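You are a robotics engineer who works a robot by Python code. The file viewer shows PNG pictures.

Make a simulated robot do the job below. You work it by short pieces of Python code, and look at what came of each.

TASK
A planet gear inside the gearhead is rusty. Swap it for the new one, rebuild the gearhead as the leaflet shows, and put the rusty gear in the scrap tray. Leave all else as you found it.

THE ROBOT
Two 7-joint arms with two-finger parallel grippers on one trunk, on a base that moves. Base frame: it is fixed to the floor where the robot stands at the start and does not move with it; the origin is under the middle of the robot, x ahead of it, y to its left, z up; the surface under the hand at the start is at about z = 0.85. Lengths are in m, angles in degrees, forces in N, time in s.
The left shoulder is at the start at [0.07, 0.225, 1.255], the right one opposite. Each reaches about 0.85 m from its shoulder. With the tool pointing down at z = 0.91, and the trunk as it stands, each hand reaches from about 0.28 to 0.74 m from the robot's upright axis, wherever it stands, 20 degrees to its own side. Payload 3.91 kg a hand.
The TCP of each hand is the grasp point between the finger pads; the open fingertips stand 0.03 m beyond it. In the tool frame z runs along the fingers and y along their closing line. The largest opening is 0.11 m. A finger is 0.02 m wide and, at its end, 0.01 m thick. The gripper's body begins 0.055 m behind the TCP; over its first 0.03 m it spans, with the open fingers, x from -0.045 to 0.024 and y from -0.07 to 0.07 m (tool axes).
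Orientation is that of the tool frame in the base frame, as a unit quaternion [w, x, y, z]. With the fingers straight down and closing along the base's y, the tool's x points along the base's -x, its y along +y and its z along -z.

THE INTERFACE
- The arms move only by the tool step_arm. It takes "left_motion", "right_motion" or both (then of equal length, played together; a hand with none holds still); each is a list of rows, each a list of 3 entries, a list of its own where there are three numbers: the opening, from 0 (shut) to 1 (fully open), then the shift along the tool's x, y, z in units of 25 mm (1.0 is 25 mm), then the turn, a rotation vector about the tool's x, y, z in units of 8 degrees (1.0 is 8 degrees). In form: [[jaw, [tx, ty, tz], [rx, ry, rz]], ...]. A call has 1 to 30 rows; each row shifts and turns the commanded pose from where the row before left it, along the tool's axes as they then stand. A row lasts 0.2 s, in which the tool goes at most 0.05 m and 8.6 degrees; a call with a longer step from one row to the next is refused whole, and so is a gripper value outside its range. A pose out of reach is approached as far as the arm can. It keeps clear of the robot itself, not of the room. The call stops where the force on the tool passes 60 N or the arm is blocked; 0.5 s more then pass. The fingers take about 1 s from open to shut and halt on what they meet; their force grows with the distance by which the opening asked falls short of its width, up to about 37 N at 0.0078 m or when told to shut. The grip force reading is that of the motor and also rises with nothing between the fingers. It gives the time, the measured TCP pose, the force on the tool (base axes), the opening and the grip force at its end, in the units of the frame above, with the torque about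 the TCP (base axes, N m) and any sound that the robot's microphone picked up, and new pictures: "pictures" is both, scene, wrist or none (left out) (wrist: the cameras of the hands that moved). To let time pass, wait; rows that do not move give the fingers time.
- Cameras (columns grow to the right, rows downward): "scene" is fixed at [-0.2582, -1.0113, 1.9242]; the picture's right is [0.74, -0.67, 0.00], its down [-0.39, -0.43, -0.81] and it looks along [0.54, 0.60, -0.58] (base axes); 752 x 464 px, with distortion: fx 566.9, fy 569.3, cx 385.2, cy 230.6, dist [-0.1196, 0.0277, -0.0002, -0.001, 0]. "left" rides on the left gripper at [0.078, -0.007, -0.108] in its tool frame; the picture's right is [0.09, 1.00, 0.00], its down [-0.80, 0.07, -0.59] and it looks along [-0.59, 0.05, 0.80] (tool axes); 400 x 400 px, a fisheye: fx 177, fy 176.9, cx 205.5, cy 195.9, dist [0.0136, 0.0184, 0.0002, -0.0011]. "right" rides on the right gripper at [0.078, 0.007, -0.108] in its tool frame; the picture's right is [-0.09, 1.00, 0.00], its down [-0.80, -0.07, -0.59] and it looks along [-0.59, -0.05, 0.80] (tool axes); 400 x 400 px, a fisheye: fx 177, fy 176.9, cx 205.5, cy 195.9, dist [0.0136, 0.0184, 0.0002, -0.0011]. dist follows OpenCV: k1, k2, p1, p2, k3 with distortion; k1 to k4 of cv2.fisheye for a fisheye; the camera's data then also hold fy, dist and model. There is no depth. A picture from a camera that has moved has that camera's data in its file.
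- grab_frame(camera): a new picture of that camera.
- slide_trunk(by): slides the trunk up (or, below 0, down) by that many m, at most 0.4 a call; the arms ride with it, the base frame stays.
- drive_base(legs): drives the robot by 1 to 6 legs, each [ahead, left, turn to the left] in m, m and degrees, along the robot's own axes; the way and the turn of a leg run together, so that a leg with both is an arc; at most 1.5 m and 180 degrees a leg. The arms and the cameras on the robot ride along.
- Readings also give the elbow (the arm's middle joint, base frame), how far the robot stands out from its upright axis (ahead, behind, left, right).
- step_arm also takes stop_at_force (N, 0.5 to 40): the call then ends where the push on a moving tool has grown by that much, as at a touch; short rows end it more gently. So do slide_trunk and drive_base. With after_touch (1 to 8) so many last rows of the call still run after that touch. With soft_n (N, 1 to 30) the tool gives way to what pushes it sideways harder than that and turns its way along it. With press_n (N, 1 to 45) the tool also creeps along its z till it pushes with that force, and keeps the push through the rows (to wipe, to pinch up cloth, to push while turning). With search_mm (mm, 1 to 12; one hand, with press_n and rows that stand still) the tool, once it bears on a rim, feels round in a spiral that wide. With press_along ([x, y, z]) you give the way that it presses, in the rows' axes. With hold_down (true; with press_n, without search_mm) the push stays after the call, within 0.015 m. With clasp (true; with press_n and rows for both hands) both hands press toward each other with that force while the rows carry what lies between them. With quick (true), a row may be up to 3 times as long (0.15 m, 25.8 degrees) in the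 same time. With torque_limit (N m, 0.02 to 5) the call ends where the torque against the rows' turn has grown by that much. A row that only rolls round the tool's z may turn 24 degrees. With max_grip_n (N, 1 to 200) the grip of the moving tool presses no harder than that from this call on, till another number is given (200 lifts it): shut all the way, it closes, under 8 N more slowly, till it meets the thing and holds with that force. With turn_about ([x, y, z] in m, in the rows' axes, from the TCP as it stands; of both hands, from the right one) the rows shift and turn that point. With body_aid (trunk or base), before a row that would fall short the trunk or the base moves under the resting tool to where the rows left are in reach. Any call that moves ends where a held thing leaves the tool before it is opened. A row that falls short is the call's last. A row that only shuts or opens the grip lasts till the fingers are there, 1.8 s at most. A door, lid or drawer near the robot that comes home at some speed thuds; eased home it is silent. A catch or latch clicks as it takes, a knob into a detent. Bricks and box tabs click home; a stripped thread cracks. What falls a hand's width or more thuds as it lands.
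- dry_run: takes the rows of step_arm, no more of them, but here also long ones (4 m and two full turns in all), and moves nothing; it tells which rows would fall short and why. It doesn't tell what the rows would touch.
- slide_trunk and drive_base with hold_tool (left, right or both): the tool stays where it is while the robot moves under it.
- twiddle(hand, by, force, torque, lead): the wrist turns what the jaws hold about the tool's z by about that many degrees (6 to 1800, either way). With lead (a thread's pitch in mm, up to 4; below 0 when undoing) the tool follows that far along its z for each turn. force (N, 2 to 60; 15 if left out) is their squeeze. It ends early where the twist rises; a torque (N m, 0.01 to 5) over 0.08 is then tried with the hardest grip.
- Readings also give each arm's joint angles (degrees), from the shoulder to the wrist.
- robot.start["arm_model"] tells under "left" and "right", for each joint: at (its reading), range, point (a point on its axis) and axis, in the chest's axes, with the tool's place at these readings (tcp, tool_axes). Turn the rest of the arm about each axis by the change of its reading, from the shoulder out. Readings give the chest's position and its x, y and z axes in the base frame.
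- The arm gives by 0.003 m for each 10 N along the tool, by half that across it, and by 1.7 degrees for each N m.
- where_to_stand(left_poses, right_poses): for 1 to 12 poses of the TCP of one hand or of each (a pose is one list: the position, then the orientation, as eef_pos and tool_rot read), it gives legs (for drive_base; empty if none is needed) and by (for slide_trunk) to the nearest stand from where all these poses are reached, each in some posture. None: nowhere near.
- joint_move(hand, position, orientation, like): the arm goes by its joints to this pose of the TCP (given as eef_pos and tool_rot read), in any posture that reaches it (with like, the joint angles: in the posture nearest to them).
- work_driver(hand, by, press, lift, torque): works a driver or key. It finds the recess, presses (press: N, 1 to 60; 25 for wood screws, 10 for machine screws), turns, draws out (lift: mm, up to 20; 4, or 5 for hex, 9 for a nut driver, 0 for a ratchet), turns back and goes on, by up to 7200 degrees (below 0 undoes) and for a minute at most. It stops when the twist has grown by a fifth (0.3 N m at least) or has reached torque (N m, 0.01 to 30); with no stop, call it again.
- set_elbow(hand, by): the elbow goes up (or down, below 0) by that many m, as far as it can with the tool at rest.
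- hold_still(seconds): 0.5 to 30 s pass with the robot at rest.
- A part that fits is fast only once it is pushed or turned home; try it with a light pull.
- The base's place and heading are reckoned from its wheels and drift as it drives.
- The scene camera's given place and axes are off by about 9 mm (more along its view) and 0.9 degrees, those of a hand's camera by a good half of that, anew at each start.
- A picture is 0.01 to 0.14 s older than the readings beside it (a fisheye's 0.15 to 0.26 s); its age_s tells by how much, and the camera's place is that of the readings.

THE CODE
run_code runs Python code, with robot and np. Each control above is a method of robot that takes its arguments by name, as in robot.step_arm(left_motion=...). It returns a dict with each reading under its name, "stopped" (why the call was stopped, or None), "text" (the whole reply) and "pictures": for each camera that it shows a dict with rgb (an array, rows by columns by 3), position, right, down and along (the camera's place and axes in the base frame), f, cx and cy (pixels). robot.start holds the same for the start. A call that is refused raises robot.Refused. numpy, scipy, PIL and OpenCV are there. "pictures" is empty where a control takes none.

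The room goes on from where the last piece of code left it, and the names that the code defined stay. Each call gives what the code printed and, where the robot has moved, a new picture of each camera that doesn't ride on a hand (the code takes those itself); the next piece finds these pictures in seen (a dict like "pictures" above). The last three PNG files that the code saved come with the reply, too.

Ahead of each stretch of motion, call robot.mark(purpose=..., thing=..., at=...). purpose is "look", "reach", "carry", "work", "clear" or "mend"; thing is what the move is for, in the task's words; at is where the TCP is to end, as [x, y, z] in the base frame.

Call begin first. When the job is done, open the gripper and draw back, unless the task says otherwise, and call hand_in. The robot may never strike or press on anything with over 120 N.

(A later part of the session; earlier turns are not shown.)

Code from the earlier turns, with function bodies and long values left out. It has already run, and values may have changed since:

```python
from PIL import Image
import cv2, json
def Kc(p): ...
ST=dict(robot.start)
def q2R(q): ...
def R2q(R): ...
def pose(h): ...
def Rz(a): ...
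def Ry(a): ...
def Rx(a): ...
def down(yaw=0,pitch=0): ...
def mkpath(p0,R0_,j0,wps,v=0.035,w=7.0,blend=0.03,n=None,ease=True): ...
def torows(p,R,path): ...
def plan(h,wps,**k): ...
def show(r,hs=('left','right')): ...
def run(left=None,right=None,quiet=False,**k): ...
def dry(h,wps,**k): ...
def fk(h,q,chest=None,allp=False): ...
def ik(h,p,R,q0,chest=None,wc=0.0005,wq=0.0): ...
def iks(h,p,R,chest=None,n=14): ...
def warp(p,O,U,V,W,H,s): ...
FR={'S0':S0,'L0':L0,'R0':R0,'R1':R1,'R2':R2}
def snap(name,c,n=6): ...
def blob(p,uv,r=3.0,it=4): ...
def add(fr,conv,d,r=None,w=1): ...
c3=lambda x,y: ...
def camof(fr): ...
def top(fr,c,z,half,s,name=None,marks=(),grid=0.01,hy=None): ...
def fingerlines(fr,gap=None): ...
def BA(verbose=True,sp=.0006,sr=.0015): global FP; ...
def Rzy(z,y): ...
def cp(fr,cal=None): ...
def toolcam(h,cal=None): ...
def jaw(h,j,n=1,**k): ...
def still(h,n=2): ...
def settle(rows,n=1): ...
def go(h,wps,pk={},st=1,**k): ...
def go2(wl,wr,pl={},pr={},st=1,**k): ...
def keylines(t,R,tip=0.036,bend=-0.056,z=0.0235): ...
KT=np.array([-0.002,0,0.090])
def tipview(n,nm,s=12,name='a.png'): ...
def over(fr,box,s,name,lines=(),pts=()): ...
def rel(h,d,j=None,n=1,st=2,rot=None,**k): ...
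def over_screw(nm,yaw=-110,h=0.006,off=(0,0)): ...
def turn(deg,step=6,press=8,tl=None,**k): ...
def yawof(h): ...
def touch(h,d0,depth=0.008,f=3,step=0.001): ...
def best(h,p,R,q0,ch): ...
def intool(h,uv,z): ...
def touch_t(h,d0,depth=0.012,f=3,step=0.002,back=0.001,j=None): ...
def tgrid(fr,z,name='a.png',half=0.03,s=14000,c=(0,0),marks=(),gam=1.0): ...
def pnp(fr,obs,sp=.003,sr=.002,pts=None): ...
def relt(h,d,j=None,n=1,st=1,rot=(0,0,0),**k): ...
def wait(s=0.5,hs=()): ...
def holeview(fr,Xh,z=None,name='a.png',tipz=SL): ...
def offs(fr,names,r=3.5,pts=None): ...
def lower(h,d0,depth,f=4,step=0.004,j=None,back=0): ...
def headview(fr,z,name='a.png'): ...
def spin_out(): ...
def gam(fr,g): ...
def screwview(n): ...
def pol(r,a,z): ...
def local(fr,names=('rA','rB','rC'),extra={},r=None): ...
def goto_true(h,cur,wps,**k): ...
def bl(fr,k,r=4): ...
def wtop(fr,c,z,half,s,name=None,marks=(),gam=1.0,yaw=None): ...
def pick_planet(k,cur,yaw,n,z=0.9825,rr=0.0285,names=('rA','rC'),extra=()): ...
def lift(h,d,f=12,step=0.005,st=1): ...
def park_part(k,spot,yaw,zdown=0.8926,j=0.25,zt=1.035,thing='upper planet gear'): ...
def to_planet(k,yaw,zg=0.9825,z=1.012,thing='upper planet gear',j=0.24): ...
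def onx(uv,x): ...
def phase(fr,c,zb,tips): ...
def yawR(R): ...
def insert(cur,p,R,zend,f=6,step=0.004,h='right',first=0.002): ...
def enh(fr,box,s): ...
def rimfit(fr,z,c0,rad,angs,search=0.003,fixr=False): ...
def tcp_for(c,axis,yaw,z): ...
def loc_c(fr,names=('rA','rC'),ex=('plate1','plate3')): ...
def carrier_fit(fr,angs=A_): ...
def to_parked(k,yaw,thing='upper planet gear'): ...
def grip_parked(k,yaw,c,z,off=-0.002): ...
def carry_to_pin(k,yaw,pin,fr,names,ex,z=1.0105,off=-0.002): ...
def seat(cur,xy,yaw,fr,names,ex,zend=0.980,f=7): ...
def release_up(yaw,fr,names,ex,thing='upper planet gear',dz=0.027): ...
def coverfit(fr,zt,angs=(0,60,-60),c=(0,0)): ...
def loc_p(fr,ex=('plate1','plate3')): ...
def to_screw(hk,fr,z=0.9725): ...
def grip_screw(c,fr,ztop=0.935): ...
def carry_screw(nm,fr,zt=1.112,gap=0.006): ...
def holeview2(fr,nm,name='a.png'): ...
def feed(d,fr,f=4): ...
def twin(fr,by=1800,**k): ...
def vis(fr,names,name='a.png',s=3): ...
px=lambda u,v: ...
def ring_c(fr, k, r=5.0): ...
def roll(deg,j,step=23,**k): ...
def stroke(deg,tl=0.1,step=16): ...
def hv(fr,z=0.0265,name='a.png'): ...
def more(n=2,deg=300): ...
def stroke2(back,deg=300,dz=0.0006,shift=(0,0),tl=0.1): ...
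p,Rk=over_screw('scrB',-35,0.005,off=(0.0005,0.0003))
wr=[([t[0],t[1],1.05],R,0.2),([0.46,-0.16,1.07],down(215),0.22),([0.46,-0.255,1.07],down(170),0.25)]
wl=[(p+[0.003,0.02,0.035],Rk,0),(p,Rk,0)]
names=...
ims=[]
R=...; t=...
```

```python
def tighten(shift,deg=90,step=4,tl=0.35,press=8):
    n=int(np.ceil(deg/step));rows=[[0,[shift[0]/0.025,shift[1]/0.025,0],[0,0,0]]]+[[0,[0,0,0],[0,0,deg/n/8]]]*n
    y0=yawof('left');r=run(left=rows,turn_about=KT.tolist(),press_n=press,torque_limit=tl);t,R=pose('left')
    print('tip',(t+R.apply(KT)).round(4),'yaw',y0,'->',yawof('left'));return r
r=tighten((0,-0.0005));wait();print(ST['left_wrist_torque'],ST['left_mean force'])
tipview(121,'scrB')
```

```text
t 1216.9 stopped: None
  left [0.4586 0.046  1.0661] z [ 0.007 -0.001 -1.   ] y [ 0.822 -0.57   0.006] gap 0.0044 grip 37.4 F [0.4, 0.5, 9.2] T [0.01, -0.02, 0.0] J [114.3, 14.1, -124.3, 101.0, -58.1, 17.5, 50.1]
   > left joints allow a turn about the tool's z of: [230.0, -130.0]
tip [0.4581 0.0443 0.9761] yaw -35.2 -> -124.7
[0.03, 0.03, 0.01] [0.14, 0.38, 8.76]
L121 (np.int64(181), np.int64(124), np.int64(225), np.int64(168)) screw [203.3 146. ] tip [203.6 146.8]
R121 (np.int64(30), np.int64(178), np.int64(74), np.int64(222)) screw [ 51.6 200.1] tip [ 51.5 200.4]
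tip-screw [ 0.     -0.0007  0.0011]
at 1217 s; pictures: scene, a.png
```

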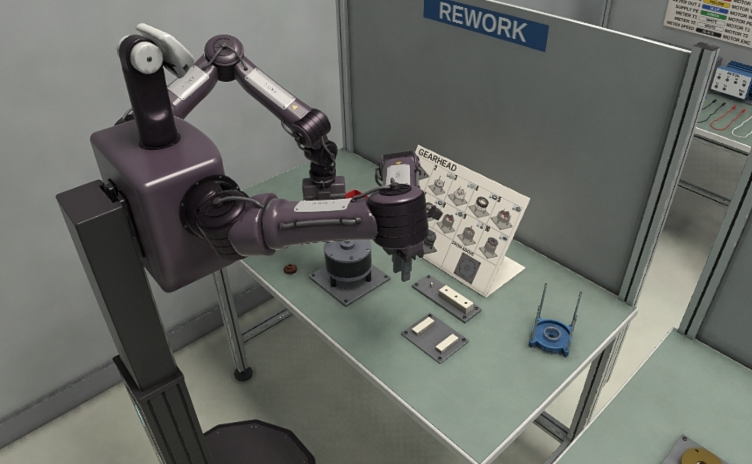

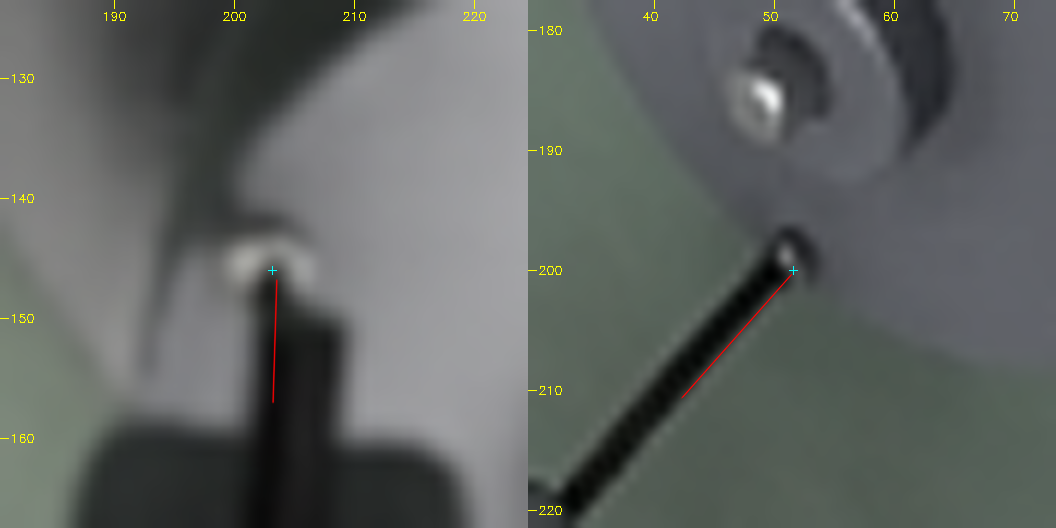

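```python
snap('L121','left',30)
def crop(k,s=20,box=(195,138,212,155),g=0.8):
    a=FR[k]['rgb'][box[1]:box[3],box[0]:box[2]].astype(float);a=(a-a.min())/(a.max()-a.min());a=(255*a**g).astype(np.uint8)
    a=np.array(Image.fromarray(a).resize(((box[2]-box[0])*s,(box[3]-box[1])*s),Image.LANCZOS))
    for u in range(196,212,2): cv2.line(a,(int((u-box[0]+.5)*s),0),(int((u-box[0]+.5)*s),6),(255,255,0),1);cv2.putText(a,str(u%100),(int((u-box[0]+.5)*s)-7,18),0,.35,(255,255,0),1)
    for v in range(140,155,2): cv2.line(a,(0,int((v-box[1]+.5)*s)),(6,int((v-box[1]+.5)*s)),(255,255,0),1);cv2.putText(a,str(v%100),(8,int((v-box[1]+.5)*s)+4),0,.35,(255,255,0),1)
    cv2.drawMarker(a,(int((203.3-box[0]+.5)*s),int((146.7-box[1]+.5)*s)),(255,0,0),cv2.MARKER_CROSS,15,1);cv2.putText(a,k,(280,330),0,.5,(0,255,255),1)
    return a
Image.fromarray(np.vstack([np.hstack([crop(k) for k in ('L121','L19','L15','L17')]),np.hstack([crop(k) for k in ('L120','L20','L21','L119')])])).save('a.png')
```

```text
at 1217 s; pictures: a.png
```

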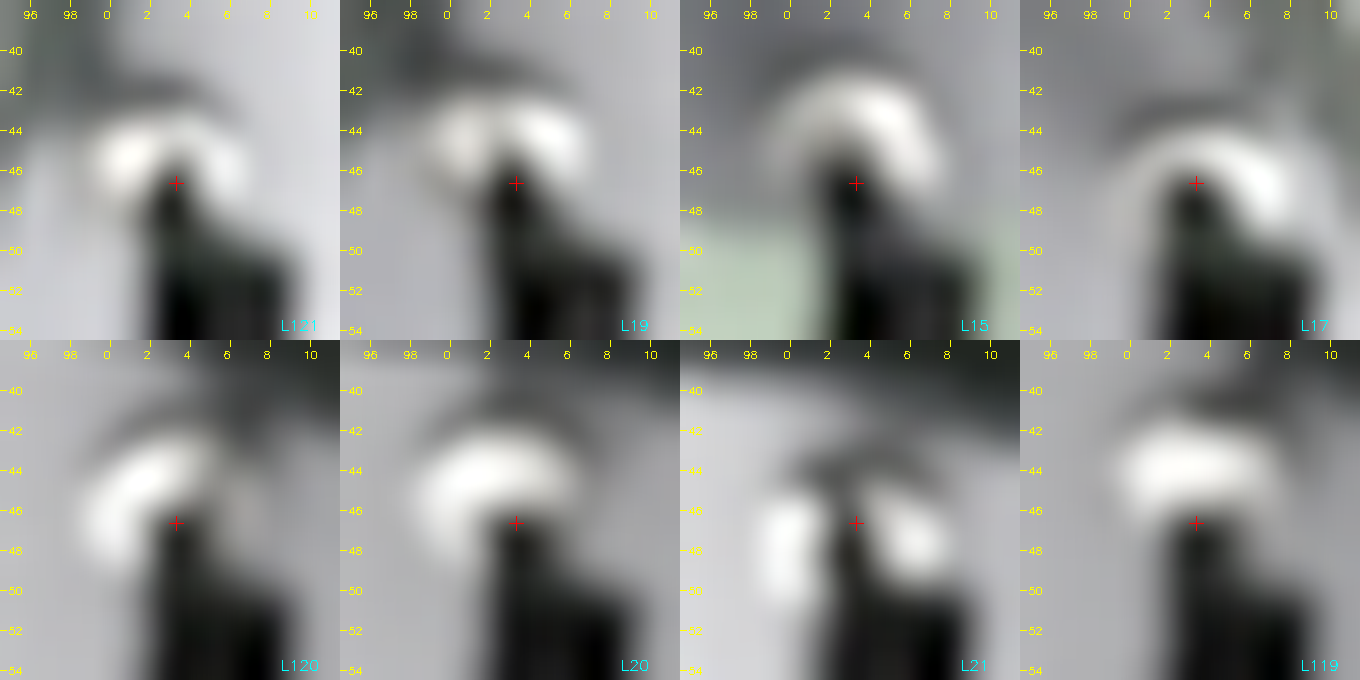

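```python
def tighten2(shift,deg=126,n=28,tl=0.35,press=6,rad=0.00035,per=7):
    rows=[[0,[shift[0]/0.025,shift[1]/0.025,0],[0,0,0]]];prev=np.zeros(2);a=0
    for i in range(1,n+1):
        w=rad*min(1,i/3)*np.array([np.cos(2*np.pi*i/per),np.sin(2*np.pi*i/per)]);d=w-prev;prev=w
        c,s=np.cos(a),np.sin(a);d=np.array([c*d[0]+s*d[1],-s*d[0]+c*d[1]]);a+=np.radians(deg/n)
        rows.append([0,[d[0]/0.025,d[1]/0.025,0],[0,0,deg/n/8]])
    y0=yawof('left');r=run(left=rows,turn_about=KT.tolist(),press_n=press,torque_limit=tl);t,R=pose('left')
    print('tip',(t+R.apply(KT)).round(4),'yaw',y0,'->',yawof('left'));return r
r=tighten2((0,-0.0004));wait();print(ST['left_wrist_torque'],ST['left_mean force'])
tipview(122,'scrB');snap('L122','left',20);Image.fromarray(np.hstack([crop(k) for k in ('L122','L121','L17')])).save('b.png')
```

```text
t 1224.4 stopped: None
  left [0.4589 0.0442 1.0627] z [-0.003 -0.    -1.   ] y [-0.943 -0.332  0.003] gap 0.0044 grip 36.6 F [-2.0, 1.4, 5.1] T [-0.01, 0.02, 0.27] J [125.8, 3.6, -140.3, 103.0, -37.3, 25.7, -65.3]
   > left joints allow a turn about the tool's z of: [110.0, -260.0]
tip [0.458  0.046  0.9727] yaw -124.9 -> 109.4
[-0.02, 0.01, 0.24] [-1.18, 0.81, 4.34]
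L122 (np.int64(182), np.int64(124), np.int64(226), np.int64(168)) screw [203.8 146.2] tip [203.4 146.3]
R122 (np.int64(30), np.int64(178), np.int64(74), np.int64(222)) screw [ 51.6 200.1] tip [ 52.1 199.5]
tip-screw [-0.0001  0.0012 -0.0023]
at 1225 s; pictures: scene, a.png, b.png
```

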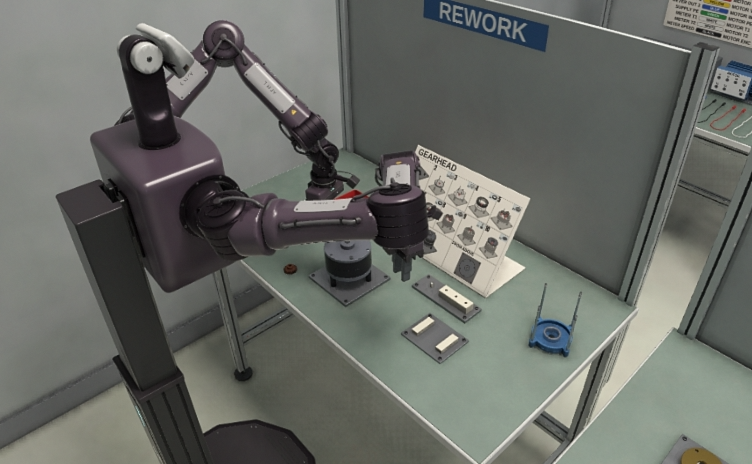

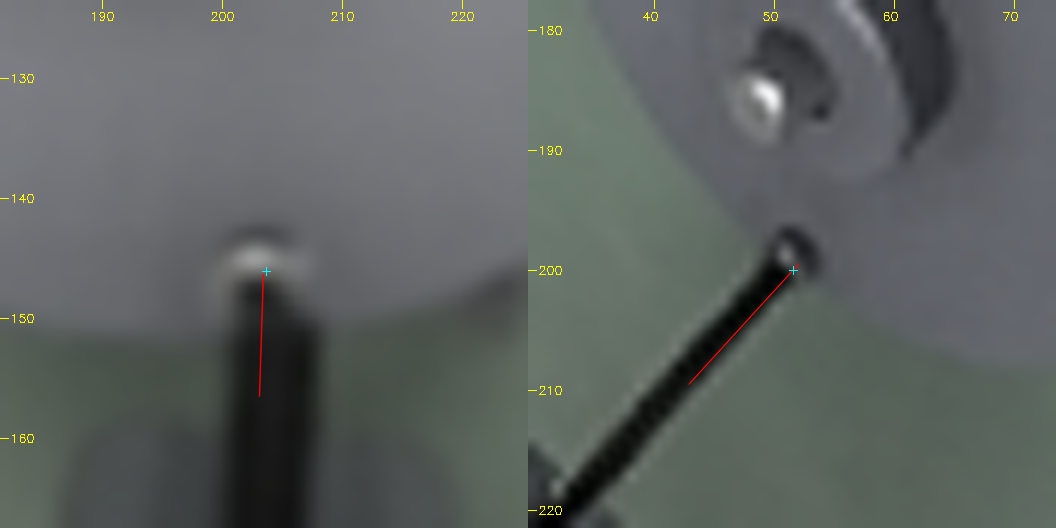

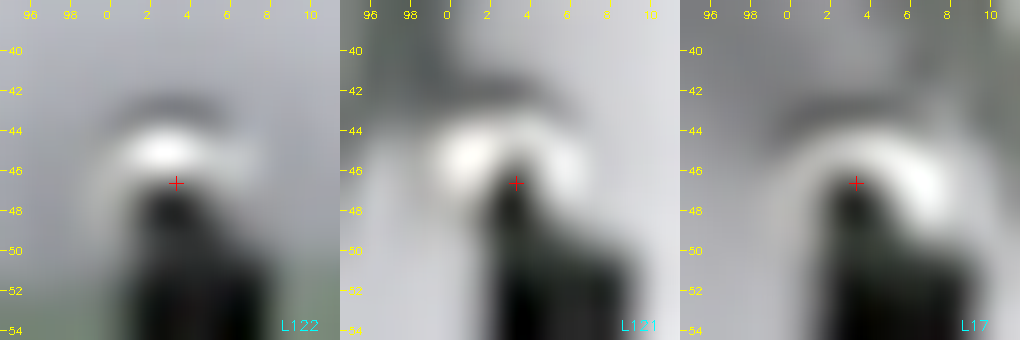

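```python
def snug(target=0.45,maxdeg=30):
    T0=abs(np.mean([ST['left_wrist_torque'][2]]))
    r=turn(maxdeg,step=2,press=6,tl=max(0.05,round(target-T0,2)));return r
r=snug();wait();print(ST['left_wrist_torque'],ST['left_mean force'],ST['left_finger_gap'])
```

```text
t 1228.2 stopped: None
  left [0.4562 0.0436 1.0636] z [-0.003  0.    -1.   ] y [-0.984  0.18   0.003] gap 0.0045 grip 36.5 F [-1.0, 0.9, 4.7] T [0.01, 0.11, 0.28] J [128.8, 0.3, -144.3, 104.0, -30.9, 27.0, -91.5]
   > left joints allow a turn about the tool's z of: [80.0, -290.0]
tip [0.4563 0.0456 0.9736] yaw 79.6
[-0.03, 0.07, 0.29] [-0.82, 1.16, 4.72] 0.0045
at 1229 s; pictures: scene
```

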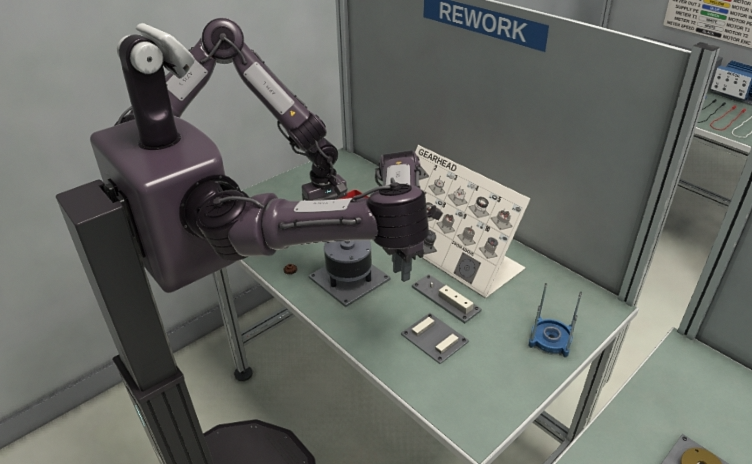

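```python
print(r['text'][-600:])
tipview(123,'scrB');snap('L123','left',20)
Image.fromarray(np.hstack([np.array(Image.fromarray((255*(FR[k]['rgb'][120:230,150:260]/255.)**0.7).astype(np.uint8)).resize((440,440),Image.BICUBIC)) for k in ('L121','L122','L123')])).save('b.png')
Ts=[]
for i in range(8):
    q=robot.dry_run(left_motion=[[0,[0,0,0],[0,0,0]]]);Ts.append(q.get('left_wrist_torque'))
print(Ts)
```

```text
, 1.0692]
right_tool_rot: [-0.002, 0.996, -0.088, -0.001]
right_ft_force: [0.4, 0.5, -0.4]
right_wrist_torque: [-0.04, -0.01, 0.03]
right_finger_gap: 0.0269
right_gripper_force: 0.1
right_joint angles: [107.2, 52.7, -115.9, 107.0, -75.3, 6.4, -27.2]
right_elbow: [0.2578, -0.4526, 1.4037]
left joints allow a turn about the tool's z of: [80.0, -290.0]
trunk travel left (down, up): [-0.85, 0.09]
robot x, y, heading: [0.0027, -0.0001, -0.2]
stands out: [0.562, 0.265, 0.289, 0.531]
chest position: [0.005, -0.0034, 1.3541]
chest axes: [[1.0, 0.0, -0.0037], [0.0, 1.0, 0.0011], [0.0037, -0.0011, 1.0]]
L123 (np.int64(180), np.int64(125), np.int64(224), np.int64(169)) screw [201.8 146.6] tip [203.3 146.4]
R123 (np.int64(30), np.int64(178), np.int64(74), np.int64(222)) screw [ 51.7 200.1] tip [ 52.5 200.4]
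tip-screw [-0.0017  0.0005 -0.0014]
[None, None, None, None, None, None, None, None]
at 1229 s; pictures: scene, a.png, b.png
```

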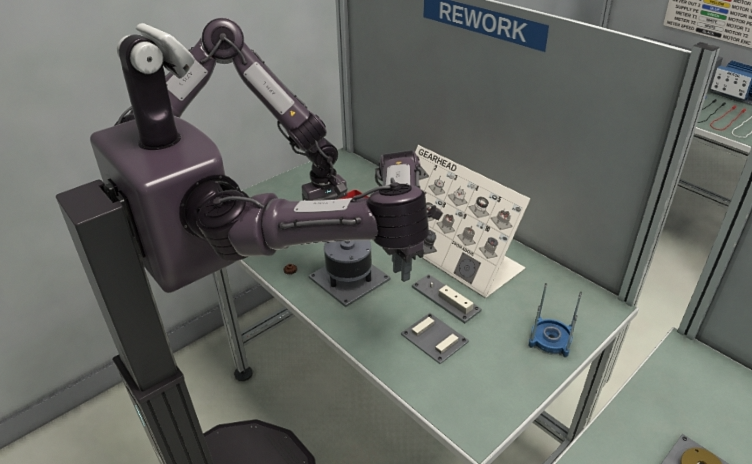

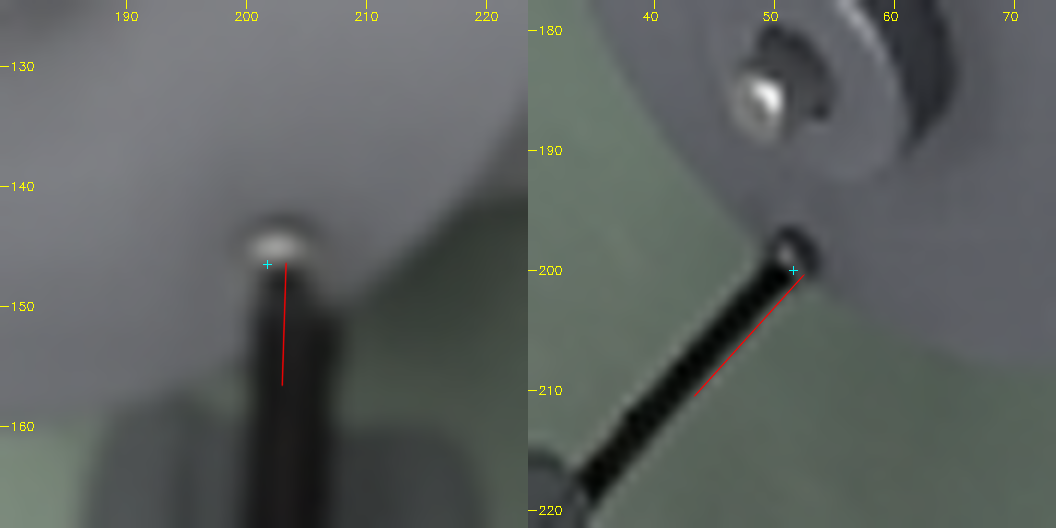

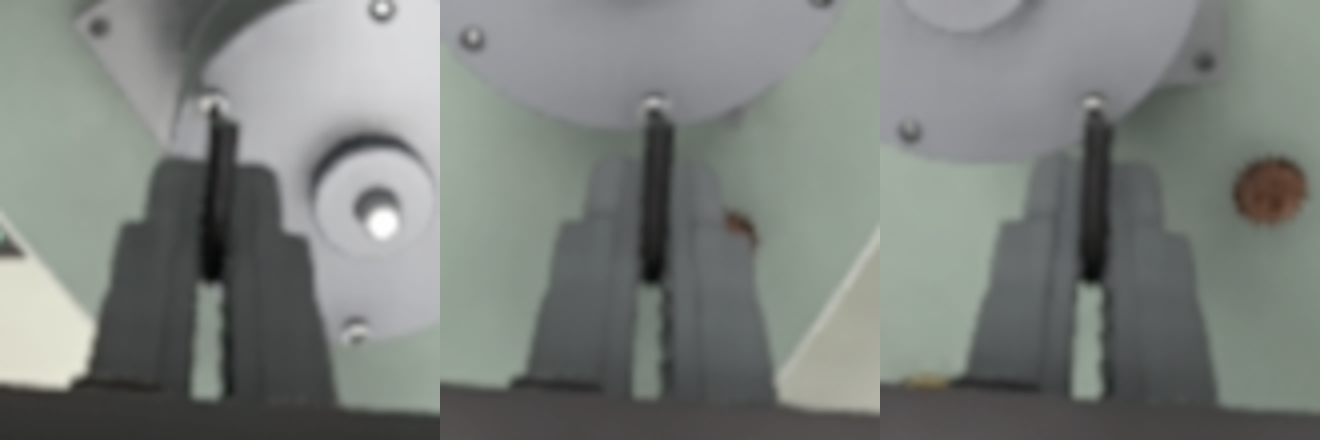

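```python
r=turn(60,step=3,press=6,tl=0.10);wait();print(ST['left_wrist_torque'],ST['left_mean force'],ST['left_finger_gap']);print([l for l in r['text'].split('\n') if 'sound' in l or 'heard' in l])
```

```text
t 1232.5 stopped: stopped in row 9 (left hand): the torque grew by the amount asked; the commanded pose is now the measured one
  left [0.4564 0.0437 1.0634] z [-0.004  0.002 -1.   ] y [-0.859  0.512  0.004] gap 0.0045 grip 37.2 F [-0.9, 0.4, 2.2] T [0.01, 0.07, 0.23] J [130.7, -2.1, -146.9, 104.5, -26.6, 28.0, -109.7]
   > left joints allow a turn about the tool's z of: [60.0, -310.0]
   > stopped in row 9 (left hand): the torque grew by the amount asked; the commanded pose is now the measured one
tip [0.4571 0.0456 0.9734] yaw 59.2
[0.08, 0.09, 0.2] [-0.31, 0.46, 1.8] 0.0045
[]
at 1233 s; pictures: scene
```

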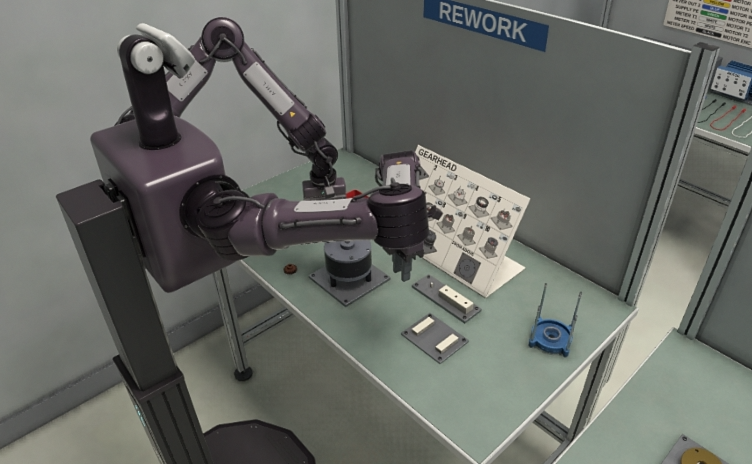

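```python
def key_out():
    t,R=pose('left')
    r=run(left=[[0,[0,0,0],[0,0,-2/8]]],turn_about=KT.tolist(),quiet=True)
    r=run(left=[[0,[0,0,-0.004/0.025],[0,0,0]]]*3,stop_at_force=12,quiet=True);print('out',r['stopped'],r['left_ft_force'],(pose('left')[0]+pose('left')[1].apply(KT)).round(4));return r
def key_to(nm,yaw,n,off=(0,0),h=0.004):
    t,R=pose('left');y0=yawR(R);y0=y0-360 if y0>20 else y0
    p,Rk=over_screw(nm,yaw,h,off);tip0=t+R.apply(KT);tip1=p+Rk.apply(KT)
    robot.mark(purpose='reach',thing='long screw, with the hex key',at=p.tolist())
    N=int(np.ceil(abs(yaw-y0)/8.3))+1;N=max(N,10);path=[]
    for i in range(1,N+1):
        u=i/N;uy=min(1,i/(N-1));Rr=down(y0+(yaw-y0)*uy)
        s=np.clip((u-0.12)/0.70,0,1);s=s*s*(3-2*s);q=tip0*(1-s)+tip1*s
        zt=1.004;up=np.clip(u/0.2,0,1);dn=np.clip((1-u)/0.25,0,1)
        q[2]=min(tip0[2]+(zt-tip0[2])*np.sin(up*np.pi/2),tip1[2]+(zt-tip1[2])*np.sin(dn*np.pi/2))
        path.append((q-Rr.apply(KT),Rr,0))
    r=run(left=torows(t,R,path));wait();tipview(n,nm);snap('L%d'%n,'left',20);Image.fromarray(np.hstack([crop(k) for k in ('L%d'%n,'L119','L121')])).save('b.png')
robot.mark(purpose='clear',thing='long screw, with the hex key',at=(pose('left')[0]+[0,0,0.012]).tolist())
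r=key_out()
if not r['stopped']: key_to('scrC',-60,124)
```

```text
out stopped in row 3 (left hand): the force on the tool changed by as much as was asked; the commanded pose now lies on the row's line, as far along as the tool got [-1.1, 0.2, -0.6] [0.4571 0.0455 0.9736]
at 1234 s; pictures: scene
```

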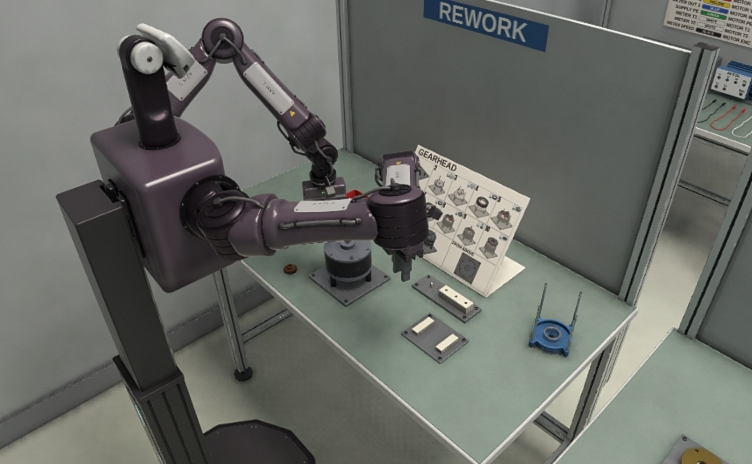

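```python
print(ST['left_wrist_torque'],ST['left_ft_force'],yawof('left'),ST['left_finger_gap'],ST['left_joint angles'])
wait();print(ST['left_wrist_torque'],ST['left_mean force'],yawof('left'))
snap('L124','left',20)
Image.fromarray(np.hstack([np.array(Image.fromarray((255*(FR[k]['rgb'][120:230,150:260]/255.)**0.7).astype(np.uint8)).resize((440,440),Image.BICUBIC)) for k in ('L121','L123','L124')])).save('b.png')
```

```text
[0.04, 0.03, 0.07] [-1.1, 0.2, -0.6] 60.9 0.0043 [129.1, -0.1, -144.5, 104.1, -30.7, 27.2, -110.0]
[0.01, -0.03, 0.07] [-0.18, -0.39, -0.9] 60.9
at 1235 s; pictures: scene, b.png
```

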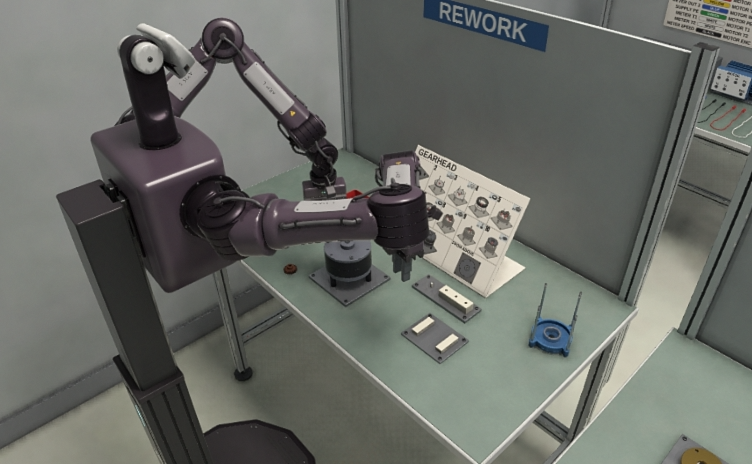

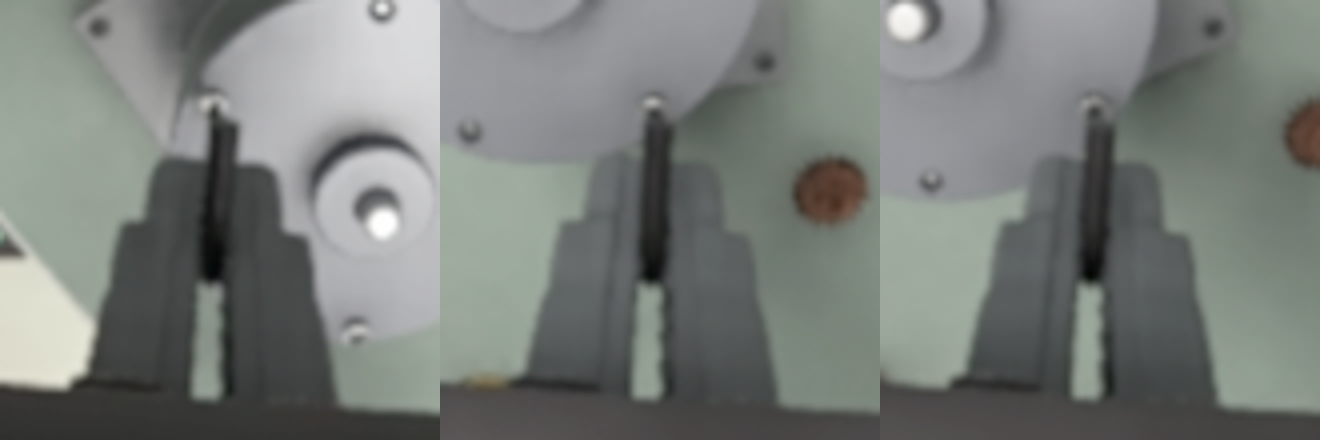

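```python
def key_out(back=5.5):
    r=run(left=[[0,[0,0,0],[0,0,-back/8]]],turn_about=KT.tolist(),quiet=True);print('twist left',r['left_wrist_torque'])
    r=run(left=[[0,[0,0,-0.004/0.025],[0,0,0]]]*3,stop_at_force=12,quiet=True);print('out',r['stopped'],r['left_ft_force'],(pose('left')[0]+pose('left')[1].apply(KT)).round(4));return r
r=key_out(3.5)
if not r['stopped']: key_to('scrC',-60,125)
```

```text
twist left [0.02, 0.07, -0.02]
out None [-0.9, -0.6, -0.8] [0.4568 0.0461 0.9845]
t 1243.6 stopped: None
  left [0.5469 0.     1.071 ] z [-0.005  0.003 -1.   ] y [ 0.868  0.496 -0.003] gap 0.0043 grip 36.3 F [0.3, -0.2, -0.9] T [0.03, -0.02, -0.03] J [103.2, 1.8, -115.9, 68.4, -71.0, 21.5, 96.9]
   > left joints allow a turn about the tool's z of: [290.0, -80.0]
L125 (np.int64(181), np.int64(123), np.int64(225), np.int64(167)) screw [203.  145.4] tip [203.5 146.5]
R125 (np.int64(15), np.int64(130), np.int64(59), np.int64(174)) screw [ 36.6 152.1] tip [ 33.9 153.7]
tip-screw [0.0001 0.001  0.0057]
at 1244 s; pictures: scene, a.png, b.png
```

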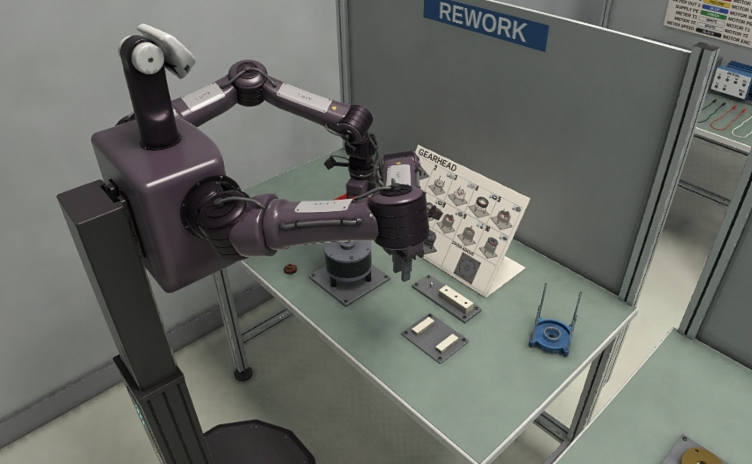

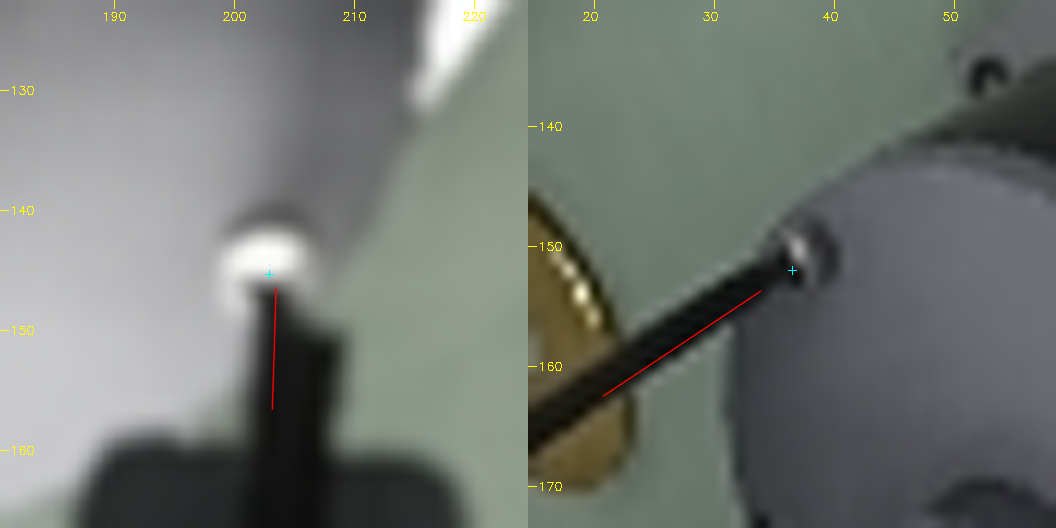

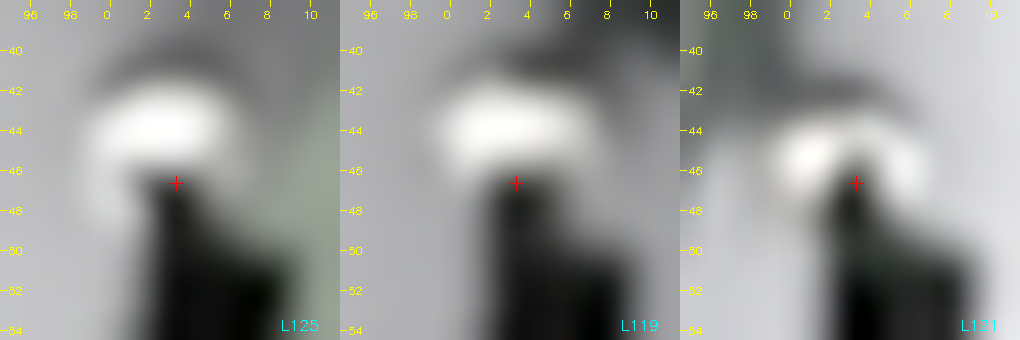

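```python
t,R=pose('left')
robot.mark(purpose='work',thing='long screw, with the hex key',at=(t-[0,0,0.008]).tolist())
r=touch('left',R.apply([0,-0.0007,0.0015]),depth=0.009,f=3,step=0.001);t,R=pose('left');print('tip',(t+R.apply(KT)).round(4))
r=tighten2((0,0),tl=0.38);wait();print(ST['left_wrist_torque'],ST['left_mean force'])
tipview(126,'scrC');snap('L126','left',20);Image.fromarray(np.hstack([crop(k) for k in ('L126','L121','L17')])).save('b.png')
```

```text
t 1245.8 stopped: stopped in row 6 (left hand): the force on the tool changed by as much as was asked; the commanded pose now lies on the row's line, as far along as the tool got
  left [ 0.5472 -0.0022  1.0683] z [-0.006  0.006 -1.   ] y [ 0.868  0.496 -0.002] gap 0.0043 grip 36.9 F [0.6, 0.0, 0.0] T [-0.01, -0.02, -0.02] J [102.7, 1.7, -116.0, 68.2, -70.8, 21.2, 96.9]
   > left joints allow a turn about the tool's z of: [290.0, -80.0]
   > stopped in row 6 (left hand): the force on the tool changed by as much as was asked; the commanded pose now lies on the row's line, as far along as the tool got
tip [ 0.5477 -0.0034  0.9783]
t 1252.0 stopped: None
  left [ 0.5491 -0.0028  1.0656] z [-0.002  0.008 -1.   ] y [-0.11  -0.994 -0.008] gap 0.0043 grip 37.2 F [-0.3, 1.6, 5.5] T [0.08, 0.04, 0.01] J [115.1, -5.7, -137.7, 74.5, -46.3, 36.1, -12.5]
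   > left joints allow a turn about the tool's z of: [160.0, -210.0]
tip [ 0.547  -0.0019  0.9756] yaw -60.3 -> 173.7
[0.05, 0.02, 0.01] [0.16, 0.53, 5.91]
L126 (np.int64(182), np.int64(124), np.int64(226), np.int64(168)) screw [203.9 146.2] tip [203.4 146.4]
R126 (np.int64(15), np.int64(130), np.int64(59), np.int64(174)) screw [ 36.7 151.6] tip [ 36.4 151.9]
tip-screw [-0.0001  0.0006  0.0003]
at 1253 s; pictures: scene, a.png, b.png
```

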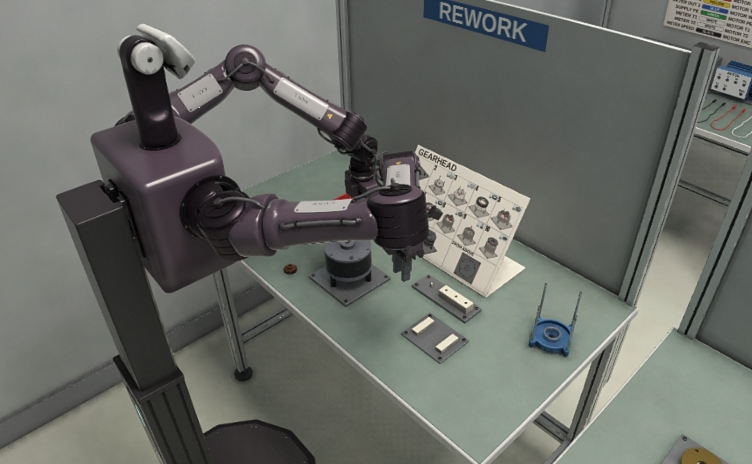

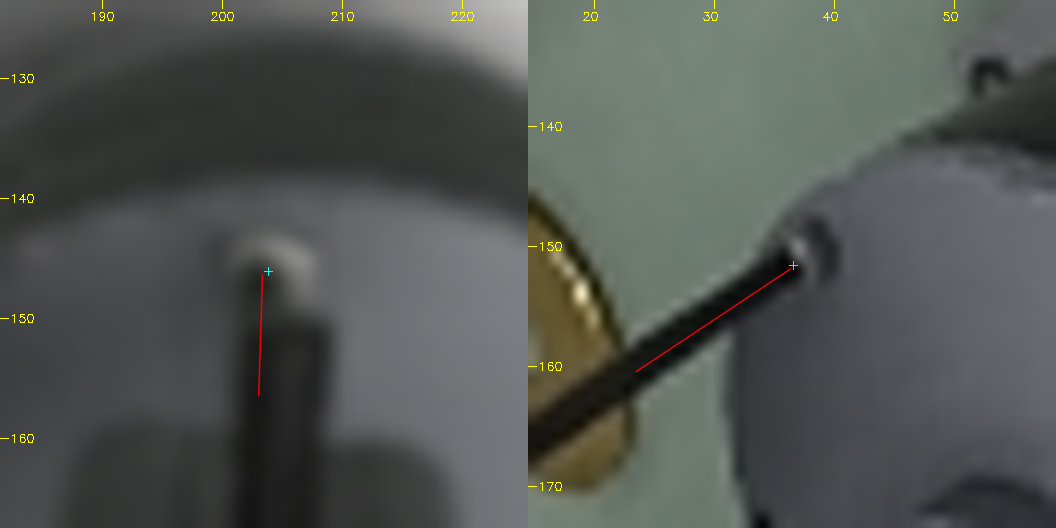

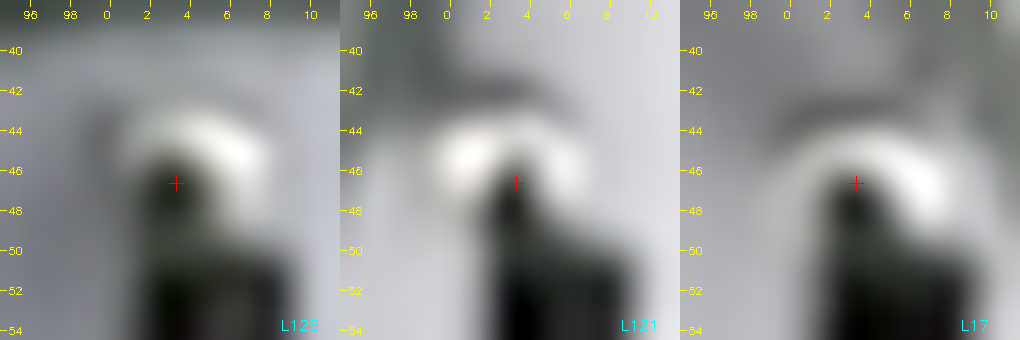

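```python
r=tighten2((0.0001,0.0009),deg=-70,n=16,tl=0.08);wait();print(ST['left_wrist_torque'],ST['left_mean force'])
tipview(127,'scrC');snap('L127','left',20);Image.fromarray(np.hstack([crop(k) for k in ('L127','L121','L17')])).save('b.png')
```

```text
t 1255.8 stopped: stopped in row 14 (left hand): the torque grew by the amount asked; the commanded pose is now the measured one
  left [ 0.5493 -0.0032  1.0639] z [-0.007  0.012 -1.   ] y [ 0.691 -0.723 -0.014] gap 0.0043 grip 36.9 F [-0.6, 0.4, -0.4] T [0.07, 0.09, -0.01] J [108.2, -1.7, -126.5, 70.3, -60.9, 29.1, 27.2]
   > left joints allow a turn about the tool's z of: [210.0, -160.0]
   > stopped in row 14 (left hand): the torque grew by the amount asked; the commanded pose is now the measured one
tip [ 0.5472 -0.0035  0.9739] yaw 173.6 -> -136.3
[0.11, 0.08, -0.03] [-1.54, 0.95, -0.44]
L127 (np.int64(181), np.int64(125), np.int64(225), np.int64(169)) screw [203.3 146.6] tip [203.9 146.7]
R127 (np.int64(15), np.int64(130), np.int64(59), np.int64(174)) screw [ 36.7 151.7] tip [ 37.5 151.2]
tip-screw [ 0.0001 -0.001  -0.0013]
at 1256 s; pictures: scene, a.png, b.png
```

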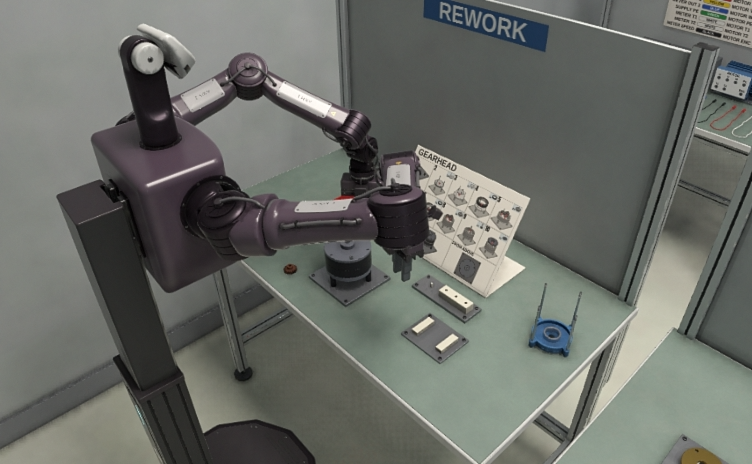

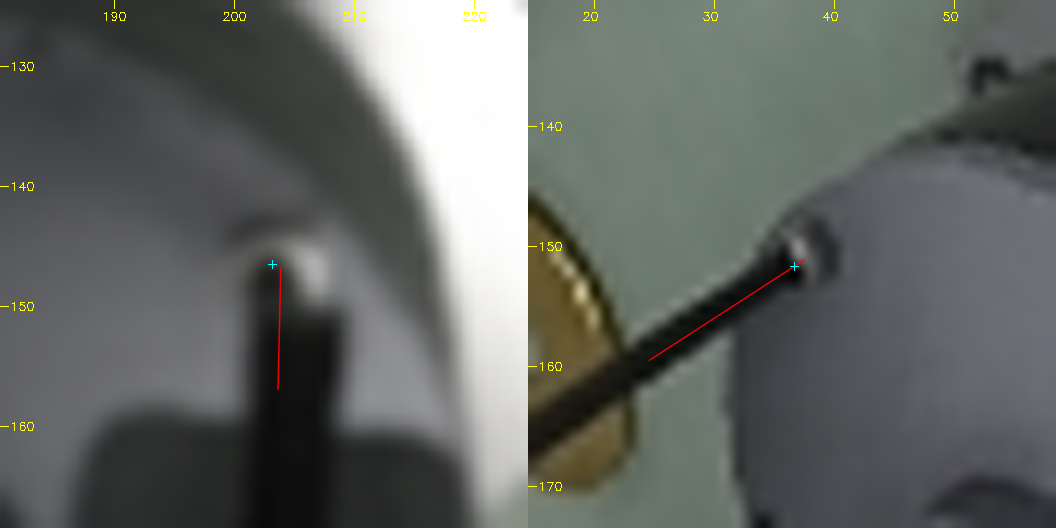

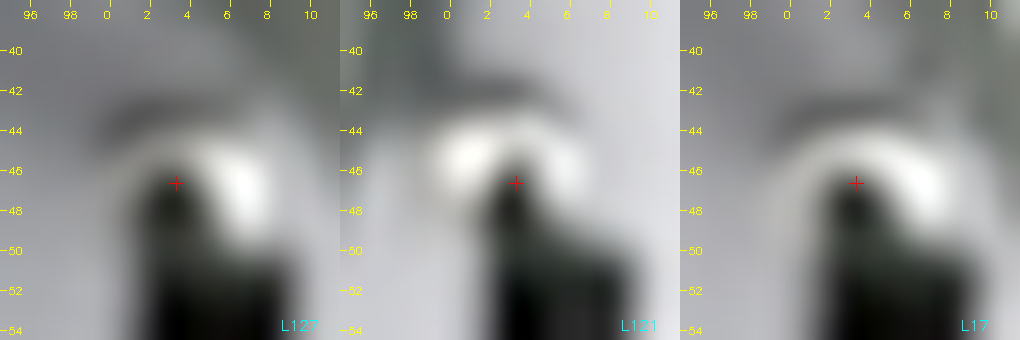

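```python
r=turn(180,step=6,press=6,tl=0.38);print(r['left_wrist_torque'],[l for l in r['text'].split('\n') if 'sound' in l or 'heard' in l])
```

```text
t 1262.3 stopped: stopped in row 28 (left hand): the torque grew by the amount asked; the commanded pose is now the measured one
  left [ 0.5472 -0.0057  1.0627] z [-0.011  0.002 -1.   ] y [-0.926  0.377  0.011] gap 0.0047 grip 37.0 F [-1.1, 1.9, -0.8] T [0.04, 0.03, 0.22] J [119.2, -9.7, -145.9, 76.9, -33.5, 40.4, -109.3]
   > left joints allow a turn about the tool's z of: [60.0, -310.0]
   > stopped in row 28 (left hand): the torque grew by the amount asked; the commanded pose is now the measured one
tip [ 0.547  -0.0037  0.9727] yaw 67.8
[0.04, 0.03, 0.22] []
at 1262 s; pictures: scene
```

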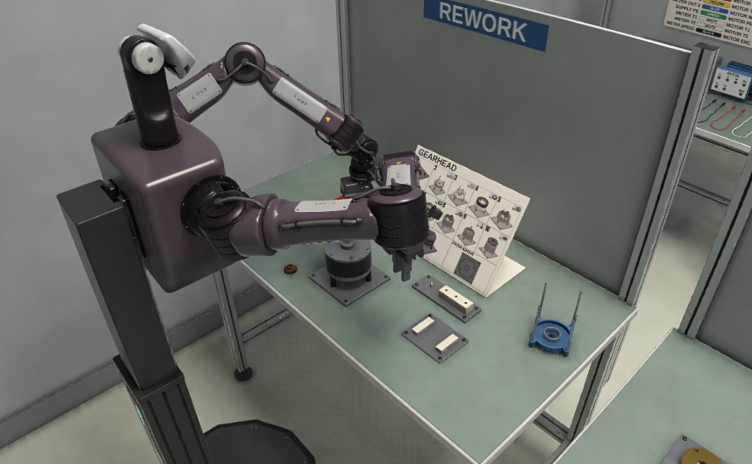

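```python
robot.mark(purpose='clear',thing='long screw, with the hex key',at=(pose('left')[0]+[0,0,0.012]).tolist())
r=key_out(5.5)
if not r['stopped']:
    key_to('scrA',-30,128,off=(0.0003,-0.0007))
    print(robot.dry_run(left_motion=[[0,[0,0,0],[0,0,1]]]*30,turn_about=KT.tolist())['text'])
```

```text
twist left [0.11, 0.07, 0.04]
out None [0.8, 0.3, 0.3] [ 0.5464 -0.0023  0.9853]
t 1271.1 stopped: None
  left [ 0.4581 -0.0543  1.0716] z [ 0.005 -0.003 -1.   ] y [ 0.502  0.865 -0.   ] gap 0.0044 grip 37.3 F [0.5, 0.5, -0.6] T [-0.02, -0.02, 0.0] J [103.2, 1.2, -108.9, 85.0, -72.3, 14.2, 143.7]
   > left joints allow a turn about the tool's z of: [210.0, -30.0]
L128 (np.int64(182), np.int64(123), np.int64(226), np.int64(167)) screw [204.2 145.4] tip [203.2 146.7]
R128 (np.int64(59), np.int64(165), np.int64(103), np.int64(209)) screw [ 81.2 187.1] tip [ 79.9 189.8]
tip-screw [-0.0011 -0.0007  0.0062]
every row is in reach
at 1272 s; pictures: scene, a.png, b.png
```

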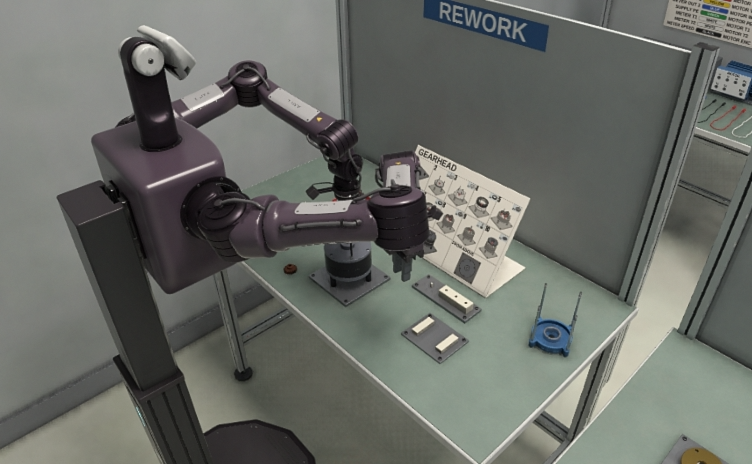

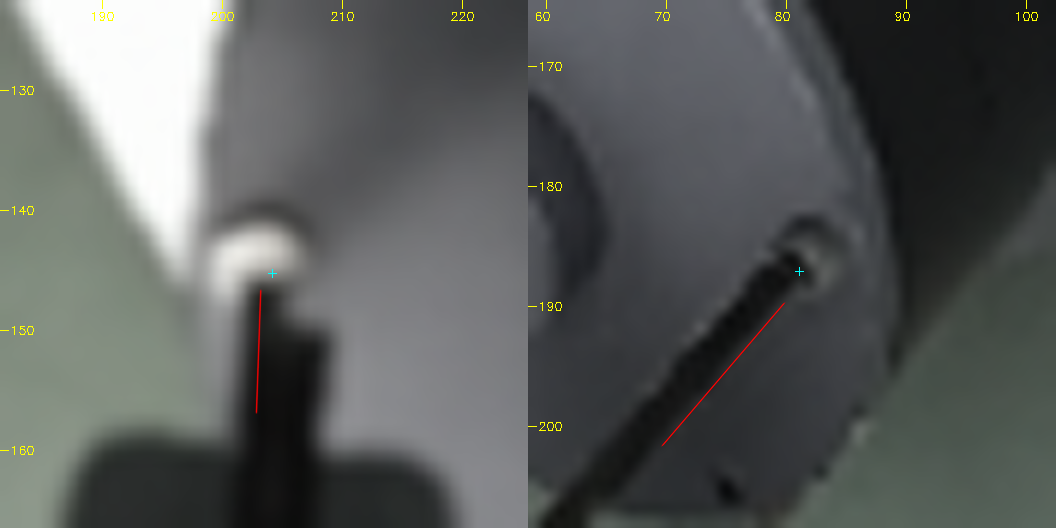

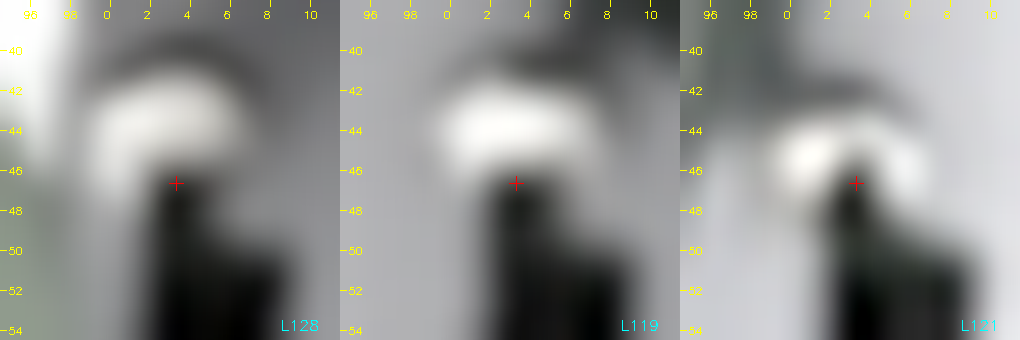

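```python
t,R=pose('left')
robot.mark(purpose='work',thing='long screw, with the hex key',at=(t-[0,0,0.008]).tolist())
r=touch('left',R.apply([0.0006,-0.0004,0.0015]),depth=0.009,f=3,step=0.001);wait();t,R=pose('left');print('tip',(t+R.apply(KT)).round(4))
tipview(129,'scrA');snap('L129','left',20);Image.fromarray(np.hstack([crop(k) for k in ('L129','L120','L121','L17')])).save('b.png')
```

```text
t 1273.4 stopped: stopped in row 6 (left hand): the force on the tool changed by as much as was asked; the commanded pose now lies on the row's line, as far along as the tool got
  left [ 0.4573 -0.0542  1.0655] z [ 0.006 -0.002 -1.   ] y [0.504 0.864 0.002] gap 0.0044 grip 37.4 F [0.0, 0.7, -0.9] T [0.01, -0.07, 0.0] J [102.6, 1.3, -109.0, 85.3, -72.0, 13.5, 143.8]
   > left joints allow a turn about the tool's z of: [210.0, -30.0]
   > stopped in row 6 (left hand): the force on the tool changed by as much as was asked; the commanded pose now lies on the row's line, as far along as the tool got
tip [ 0.4596 -0.0553  0.9756]
L129 (np.int64(182), np.int64(126), np.int64(226), np.int64(170)) screw [204.3 147.6] tip [203.5 146.8]
R129 (np.int64(59), np.int64(165), np.int64(103), np.int64(209)) screw [ 81.3 187.1] tip [ 81.7 188.1]
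tip-screw [-0.0015 -0.0004  0.0007]
at 1274 s; pictures: scene, a.png, b.png
```

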